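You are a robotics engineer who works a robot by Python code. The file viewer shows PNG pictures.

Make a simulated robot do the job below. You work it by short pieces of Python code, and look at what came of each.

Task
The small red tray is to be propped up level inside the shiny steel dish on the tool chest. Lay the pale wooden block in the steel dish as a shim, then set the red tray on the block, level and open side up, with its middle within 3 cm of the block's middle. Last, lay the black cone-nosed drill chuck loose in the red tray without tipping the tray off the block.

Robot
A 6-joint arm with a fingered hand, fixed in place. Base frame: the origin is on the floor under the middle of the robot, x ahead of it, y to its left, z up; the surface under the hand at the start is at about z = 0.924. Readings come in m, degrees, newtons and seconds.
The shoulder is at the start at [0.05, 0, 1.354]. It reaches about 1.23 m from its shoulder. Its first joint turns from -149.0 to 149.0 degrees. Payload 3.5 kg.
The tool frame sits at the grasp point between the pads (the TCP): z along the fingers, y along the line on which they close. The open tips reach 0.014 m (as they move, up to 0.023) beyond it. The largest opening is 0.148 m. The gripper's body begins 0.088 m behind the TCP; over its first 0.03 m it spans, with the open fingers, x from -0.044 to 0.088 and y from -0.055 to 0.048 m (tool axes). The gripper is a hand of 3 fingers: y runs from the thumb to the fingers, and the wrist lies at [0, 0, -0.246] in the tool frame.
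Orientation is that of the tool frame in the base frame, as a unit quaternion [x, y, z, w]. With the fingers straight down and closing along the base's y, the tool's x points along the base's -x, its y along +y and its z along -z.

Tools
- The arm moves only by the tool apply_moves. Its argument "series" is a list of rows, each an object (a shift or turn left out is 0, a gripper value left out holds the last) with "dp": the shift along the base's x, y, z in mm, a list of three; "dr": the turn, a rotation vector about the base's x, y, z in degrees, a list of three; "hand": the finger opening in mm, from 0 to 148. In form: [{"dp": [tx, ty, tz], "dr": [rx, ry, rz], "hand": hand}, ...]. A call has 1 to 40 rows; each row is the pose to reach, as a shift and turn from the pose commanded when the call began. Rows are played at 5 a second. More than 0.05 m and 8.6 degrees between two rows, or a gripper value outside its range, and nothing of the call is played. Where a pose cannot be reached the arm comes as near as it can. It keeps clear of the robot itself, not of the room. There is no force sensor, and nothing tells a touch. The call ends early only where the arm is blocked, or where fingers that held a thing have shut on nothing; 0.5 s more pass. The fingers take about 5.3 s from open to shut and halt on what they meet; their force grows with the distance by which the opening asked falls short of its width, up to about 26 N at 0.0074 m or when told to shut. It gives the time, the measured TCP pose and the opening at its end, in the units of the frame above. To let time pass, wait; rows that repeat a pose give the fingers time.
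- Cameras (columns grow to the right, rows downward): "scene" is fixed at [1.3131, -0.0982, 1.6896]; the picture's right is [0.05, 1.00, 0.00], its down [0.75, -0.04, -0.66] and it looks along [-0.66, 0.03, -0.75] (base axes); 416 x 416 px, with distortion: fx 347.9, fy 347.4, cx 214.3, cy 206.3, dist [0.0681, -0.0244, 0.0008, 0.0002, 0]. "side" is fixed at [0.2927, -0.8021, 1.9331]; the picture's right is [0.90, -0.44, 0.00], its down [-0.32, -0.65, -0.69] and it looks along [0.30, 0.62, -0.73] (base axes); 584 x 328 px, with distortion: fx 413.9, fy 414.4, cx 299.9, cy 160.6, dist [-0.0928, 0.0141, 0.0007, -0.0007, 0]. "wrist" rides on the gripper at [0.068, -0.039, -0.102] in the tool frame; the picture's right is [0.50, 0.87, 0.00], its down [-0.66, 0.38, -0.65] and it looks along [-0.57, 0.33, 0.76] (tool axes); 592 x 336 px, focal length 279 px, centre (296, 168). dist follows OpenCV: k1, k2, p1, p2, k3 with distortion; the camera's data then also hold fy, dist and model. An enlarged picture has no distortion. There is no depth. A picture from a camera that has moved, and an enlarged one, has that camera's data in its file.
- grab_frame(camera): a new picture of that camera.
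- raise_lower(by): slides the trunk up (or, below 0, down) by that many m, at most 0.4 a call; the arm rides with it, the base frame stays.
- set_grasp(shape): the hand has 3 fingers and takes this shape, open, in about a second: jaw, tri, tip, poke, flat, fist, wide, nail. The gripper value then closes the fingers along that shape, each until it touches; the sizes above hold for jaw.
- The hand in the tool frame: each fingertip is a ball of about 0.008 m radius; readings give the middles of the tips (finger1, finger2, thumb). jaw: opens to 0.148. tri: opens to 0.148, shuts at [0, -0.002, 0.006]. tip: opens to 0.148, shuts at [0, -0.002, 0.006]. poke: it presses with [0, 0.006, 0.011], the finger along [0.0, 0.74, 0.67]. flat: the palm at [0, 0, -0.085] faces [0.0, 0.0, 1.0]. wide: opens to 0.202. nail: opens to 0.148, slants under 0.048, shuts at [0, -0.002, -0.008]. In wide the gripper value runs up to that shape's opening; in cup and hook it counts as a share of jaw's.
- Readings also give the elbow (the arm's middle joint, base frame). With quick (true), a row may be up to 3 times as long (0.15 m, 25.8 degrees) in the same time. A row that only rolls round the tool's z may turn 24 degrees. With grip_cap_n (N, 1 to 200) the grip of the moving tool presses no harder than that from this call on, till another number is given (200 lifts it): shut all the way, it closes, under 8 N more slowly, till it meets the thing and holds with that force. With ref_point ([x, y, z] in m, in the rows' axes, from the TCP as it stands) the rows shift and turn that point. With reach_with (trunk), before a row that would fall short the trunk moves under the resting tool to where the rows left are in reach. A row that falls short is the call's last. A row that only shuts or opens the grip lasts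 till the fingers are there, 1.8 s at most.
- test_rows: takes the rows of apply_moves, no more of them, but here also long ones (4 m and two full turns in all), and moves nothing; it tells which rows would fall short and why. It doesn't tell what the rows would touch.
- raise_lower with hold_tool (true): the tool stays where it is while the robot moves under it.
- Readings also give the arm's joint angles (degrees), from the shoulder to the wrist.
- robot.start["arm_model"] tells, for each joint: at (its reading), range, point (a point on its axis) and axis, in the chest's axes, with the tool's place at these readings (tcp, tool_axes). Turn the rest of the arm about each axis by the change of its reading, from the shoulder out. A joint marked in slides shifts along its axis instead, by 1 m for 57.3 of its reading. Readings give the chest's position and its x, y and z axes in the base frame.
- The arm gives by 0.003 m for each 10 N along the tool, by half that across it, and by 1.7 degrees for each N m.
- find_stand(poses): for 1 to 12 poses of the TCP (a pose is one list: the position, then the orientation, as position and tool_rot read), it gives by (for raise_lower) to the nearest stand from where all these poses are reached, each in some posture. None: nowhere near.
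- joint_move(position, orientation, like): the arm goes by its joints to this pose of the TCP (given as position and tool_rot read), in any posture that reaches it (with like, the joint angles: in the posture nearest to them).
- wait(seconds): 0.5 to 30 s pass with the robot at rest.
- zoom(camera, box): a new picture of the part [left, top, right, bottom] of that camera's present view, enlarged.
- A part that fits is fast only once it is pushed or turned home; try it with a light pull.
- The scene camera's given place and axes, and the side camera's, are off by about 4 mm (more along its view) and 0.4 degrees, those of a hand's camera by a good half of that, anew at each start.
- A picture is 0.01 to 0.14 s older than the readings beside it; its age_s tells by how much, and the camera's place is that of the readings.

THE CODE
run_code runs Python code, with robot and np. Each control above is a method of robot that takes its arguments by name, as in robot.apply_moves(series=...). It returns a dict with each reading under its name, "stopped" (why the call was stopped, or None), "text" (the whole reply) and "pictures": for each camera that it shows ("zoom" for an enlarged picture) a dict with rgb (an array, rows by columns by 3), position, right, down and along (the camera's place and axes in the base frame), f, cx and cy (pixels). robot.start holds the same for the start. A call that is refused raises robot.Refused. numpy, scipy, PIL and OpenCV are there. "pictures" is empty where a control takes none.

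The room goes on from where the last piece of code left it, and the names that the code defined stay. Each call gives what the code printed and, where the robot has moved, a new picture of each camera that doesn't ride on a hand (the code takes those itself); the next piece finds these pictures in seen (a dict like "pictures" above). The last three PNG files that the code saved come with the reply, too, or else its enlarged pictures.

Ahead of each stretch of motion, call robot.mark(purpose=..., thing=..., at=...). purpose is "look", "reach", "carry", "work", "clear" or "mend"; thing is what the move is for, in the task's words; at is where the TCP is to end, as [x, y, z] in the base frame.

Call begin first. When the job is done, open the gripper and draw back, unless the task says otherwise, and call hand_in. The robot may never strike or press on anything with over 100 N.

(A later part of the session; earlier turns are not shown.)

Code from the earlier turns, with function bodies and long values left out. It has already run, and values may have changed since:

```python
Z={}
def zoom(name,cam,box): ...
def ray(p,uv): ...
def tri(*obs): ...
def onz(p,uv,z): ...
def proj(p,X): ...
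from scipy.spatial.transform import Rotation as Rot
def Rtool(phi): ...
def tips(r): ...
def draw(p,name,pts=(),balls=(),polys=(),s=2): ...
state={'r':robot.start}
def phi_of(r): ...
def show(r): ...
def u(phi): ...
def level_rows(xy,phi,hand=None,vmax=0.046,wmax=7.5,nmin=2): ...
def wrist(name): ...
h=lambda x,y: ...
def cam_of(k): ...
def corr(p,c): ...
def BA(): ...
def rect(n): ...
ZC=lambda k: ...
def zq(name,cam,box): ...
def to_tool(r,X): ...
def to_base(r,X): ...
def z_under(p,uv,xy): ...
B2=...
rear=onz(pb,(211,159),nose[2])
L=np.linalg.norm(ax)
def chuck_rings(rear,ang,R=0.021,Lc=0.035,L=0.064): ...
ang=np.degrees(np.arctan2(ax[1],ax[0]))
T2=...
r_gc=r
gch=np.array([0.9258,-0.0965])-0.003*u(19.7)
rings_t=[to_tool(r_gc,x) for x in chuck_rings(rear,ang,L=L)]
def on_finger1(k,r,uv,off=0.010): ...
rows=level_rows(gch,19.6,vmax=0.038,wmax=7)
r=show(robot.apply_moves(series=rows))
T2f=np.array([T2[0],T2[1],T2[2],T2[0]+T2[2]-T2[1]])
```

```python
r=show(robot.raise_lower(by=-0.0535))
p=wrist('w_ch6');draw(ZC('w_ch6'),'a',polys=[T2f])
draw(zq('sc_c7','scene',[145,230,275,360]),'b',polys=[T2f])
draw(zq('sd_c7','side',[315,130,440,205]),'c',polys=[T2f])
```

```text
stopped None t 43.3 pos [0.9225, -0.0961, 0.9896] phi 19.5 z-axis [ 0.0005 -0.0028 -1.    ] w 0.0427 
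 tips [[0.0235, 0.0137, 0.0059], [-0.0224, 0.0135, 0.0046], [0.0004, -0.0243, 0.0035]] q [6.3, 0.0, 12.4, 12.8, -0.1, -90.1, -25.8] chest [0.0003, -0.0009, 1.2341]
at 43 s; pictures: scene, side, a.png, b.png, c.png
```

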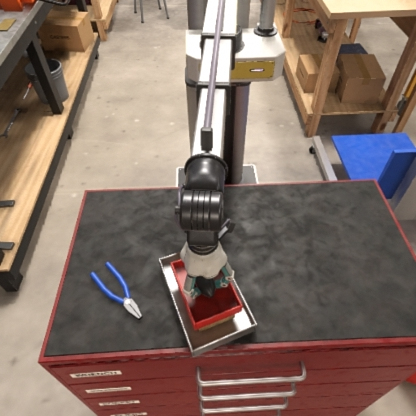

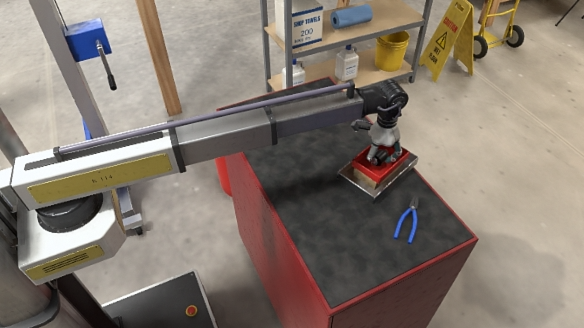

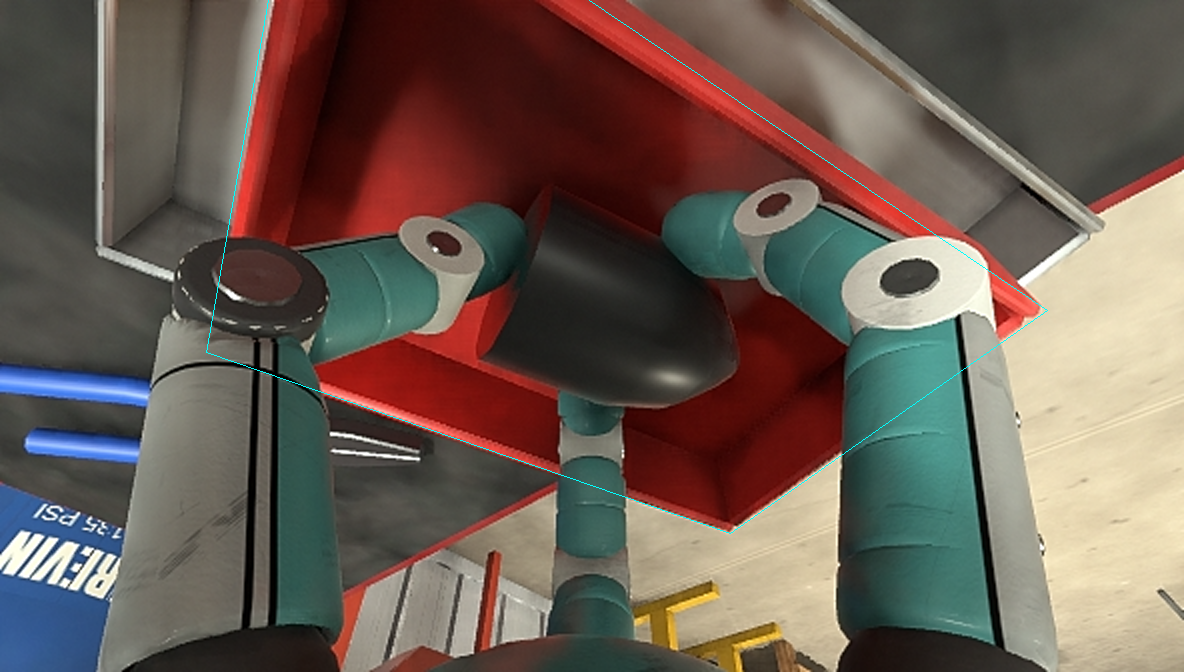

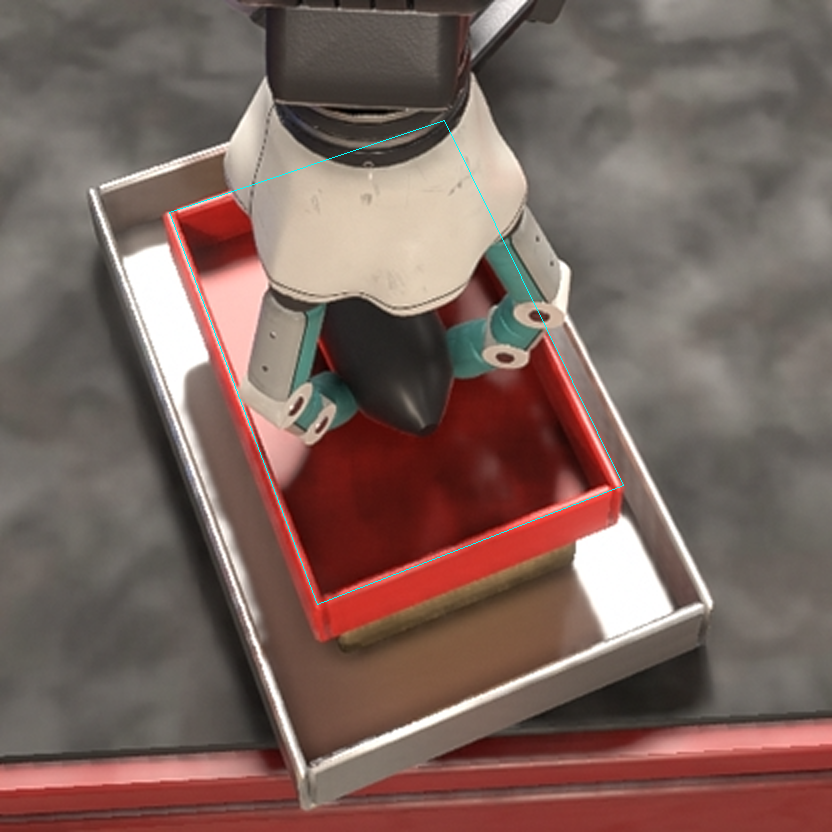

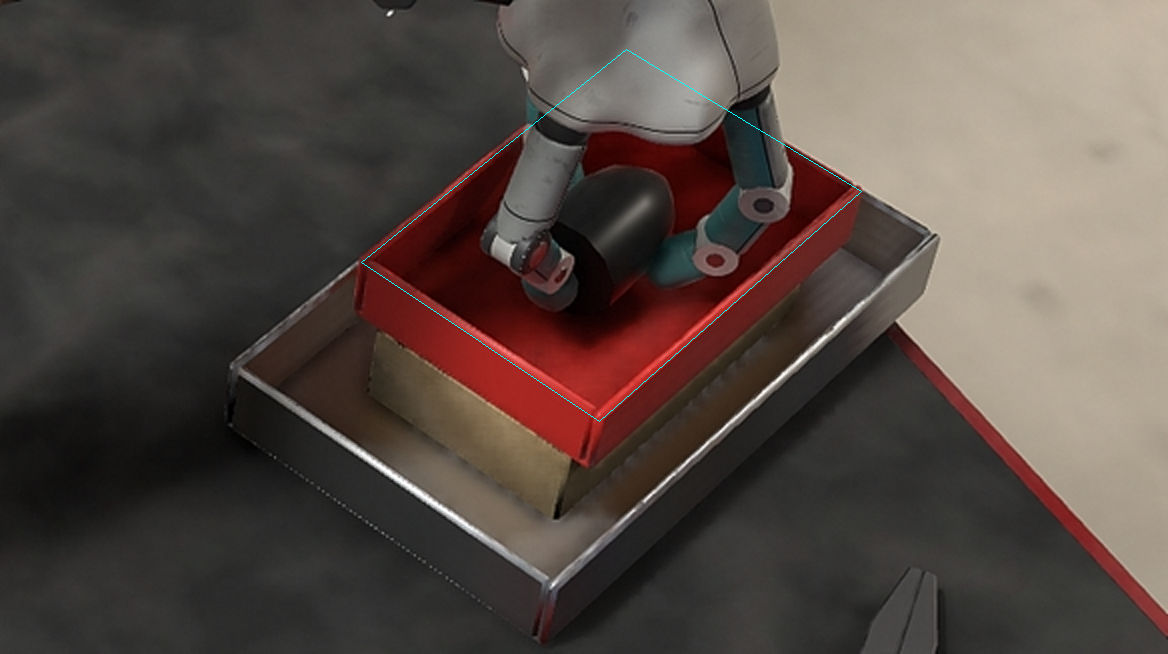

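```python
P=state['r']['position']
robot.mark(purpose='clear',thing='black cone-nosed drill chuck',at=[P[0],P[1],1.14])
r=show(robot.apply_moves(series=[{'hand':54}]))
p=wrist('w_ch7');draw(ZC('w_ch7'),'a',polys=[T2f])
draw(zq('sc_c8','scene',[145,230,275,360]),'b',polys=[T2f])
```

```text
stopped None t 44.6 pos [0.923, -0.0964, 0.9891] phi 19.5 z-axis [ 0.0016 -0.0012 -1.    ] w 0.0519 
 tips [[0.0281, 0.0166, 0.0057], [-0.0269, 0.0163, 0.0052], [-0.0003, -0.0303, 0.0034]] q [6.3, 0.0, 12.3, 12.8, -0.1, -89.9, -25.8] chest [0.0007, -0.001, 1.234]
at 45 s; pictures: scene, side, a.png, b.png
```

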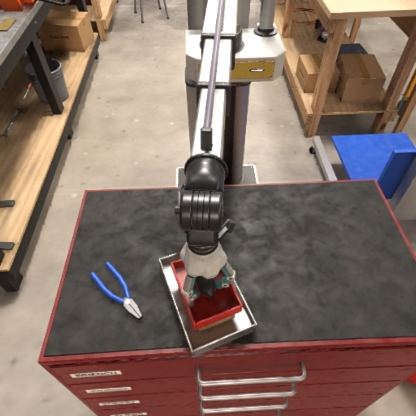

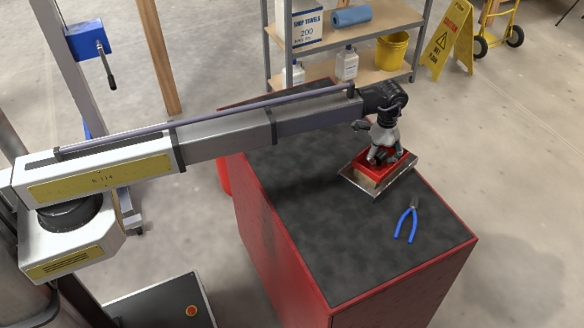

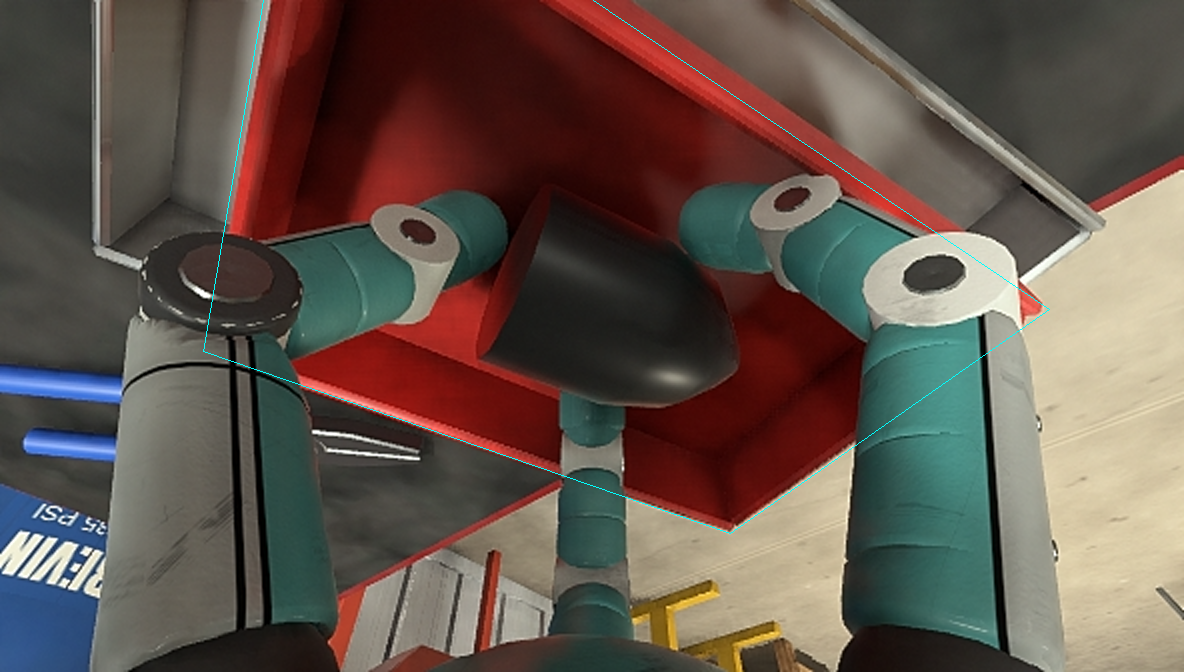

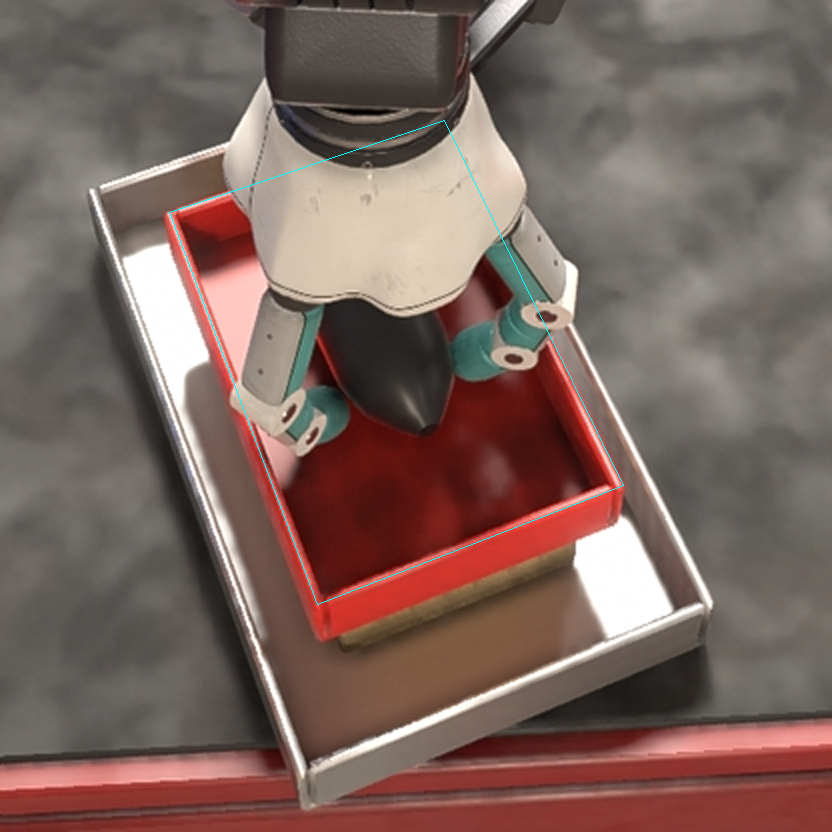

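```python
robot.mark(purpose='clear',thing='black cone-nosed drill chuck',at=[0.76,-0.03,1.11])
r=show(robot.raise_lower(by=0.12))
r=show(robot.apply_moves(series=level_rows([0.76,-0.03],19.5,hand=100,vmax=0.035)))
draw(zq('sc_f','scene',[145,230,275,360]),'b')
draw(zq('sd_f','side',[315,130,440,205]),'c')
```

```text
stopped None t 46.5 pos [0.9228, -0.0972, 1.1084] phi 19.5 z-axis [ 0.0016 -0.0012 -1.    ] w 0.0545 
 tips [[0.0302, 0.0167, 0.0053], [-0.0299, 0.017, 0.0059], [0.0001, -0.0338, 0.0063]] q [6.3, 0.0, 12.4, 12.8, -0.1, -89.9, -25.8] chest [0.0009, 0.001, 1.3535]
stopped None t 48.6 pos [0.7601, -0.0292, 1.1089] phi 20.0 z-axis [ 0.0033 -0.0023 -1.    ] w 0.0981 
 tips [[0.0501, 0.0286, 0.0056], [-0.0495, 0.0283, 0.0062], [0.0005, -0.0579, 0.0056]] q [2.4, 0.0, 7.6, 7.9, -0.1, -89.9, -22.3] chest [0.0001, -0.0002, 1.3545]
at 49 s; pictures: scene, side, b.png, c.png
```

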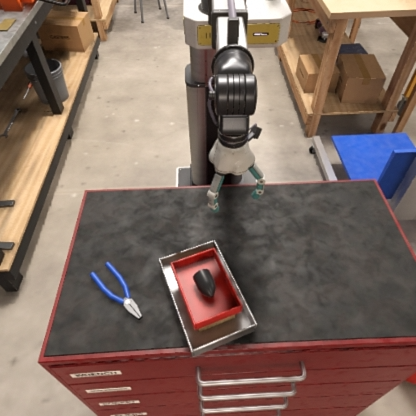

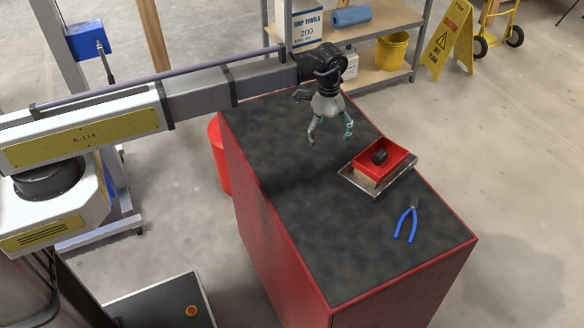

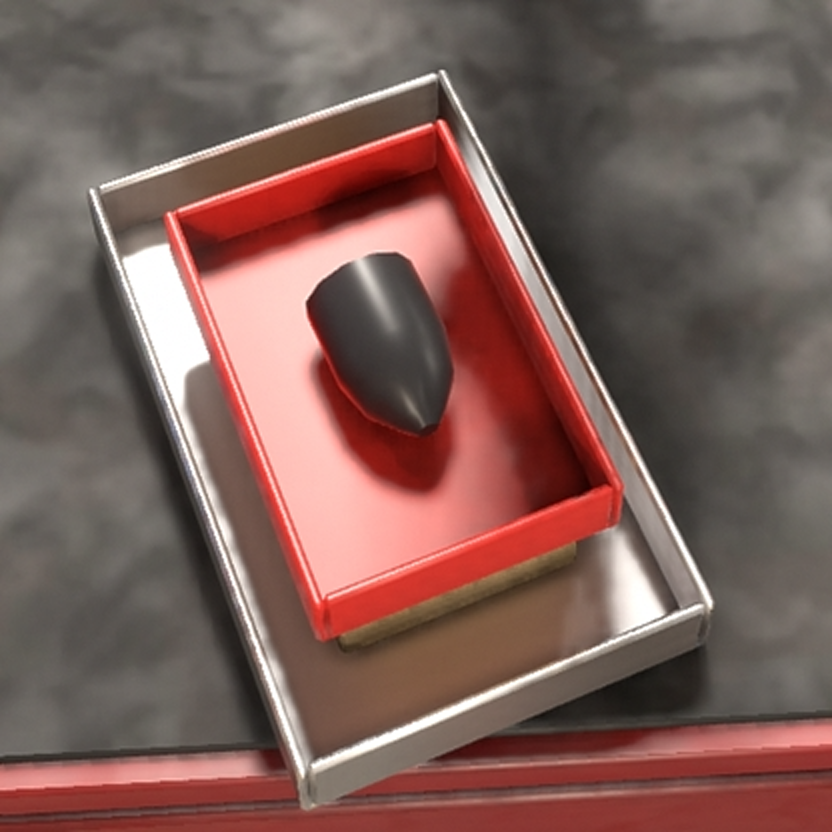

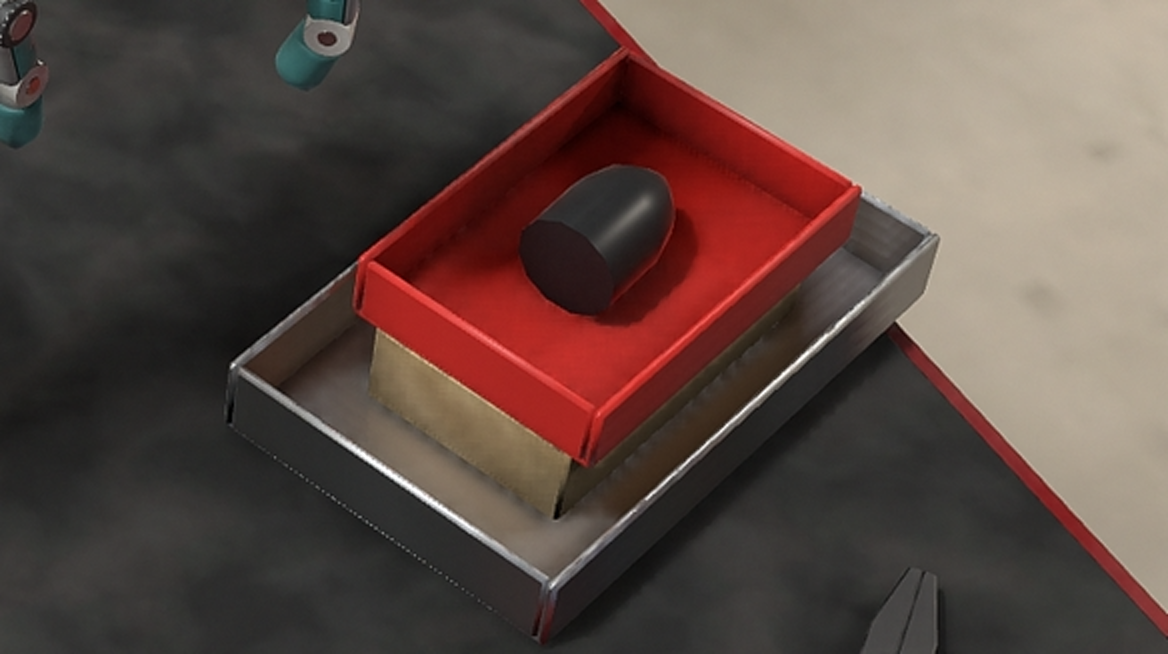

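```python
TF=np.array([tri((ZC('sc_f'),h(*a)),(ZC('sd_f'),h(*b)))[0] for a,b in [((443,120),(360,261)),((621,486),(625,48)),((316,605),(860,190)),((166,213),(598,415))]])
print(TF,'offset mm',1000*np.linalg.norm(TF.mean(0)[:2]-B2.mean(0)[:2]))
n=np.linalg.svd(TF-TF.mean(0))[2][2];print('tilt',np.degrees(np.arccos(abs(n[2]))))
```

```text
[[ 0.835  -0.0704  0.9923]
 [ 0.9842 -0.0183  0.9937]
 [ 1.0201 -0.1199  0.9937]
 [ 0.8715 -0.172   0.994 ]] offset mm 2.734421751346485
tilt 0.5000108332373938
at 49 s; pictures: none, as the robot has not moved
```

Request:
hand_in()

```text
Handed in.
```

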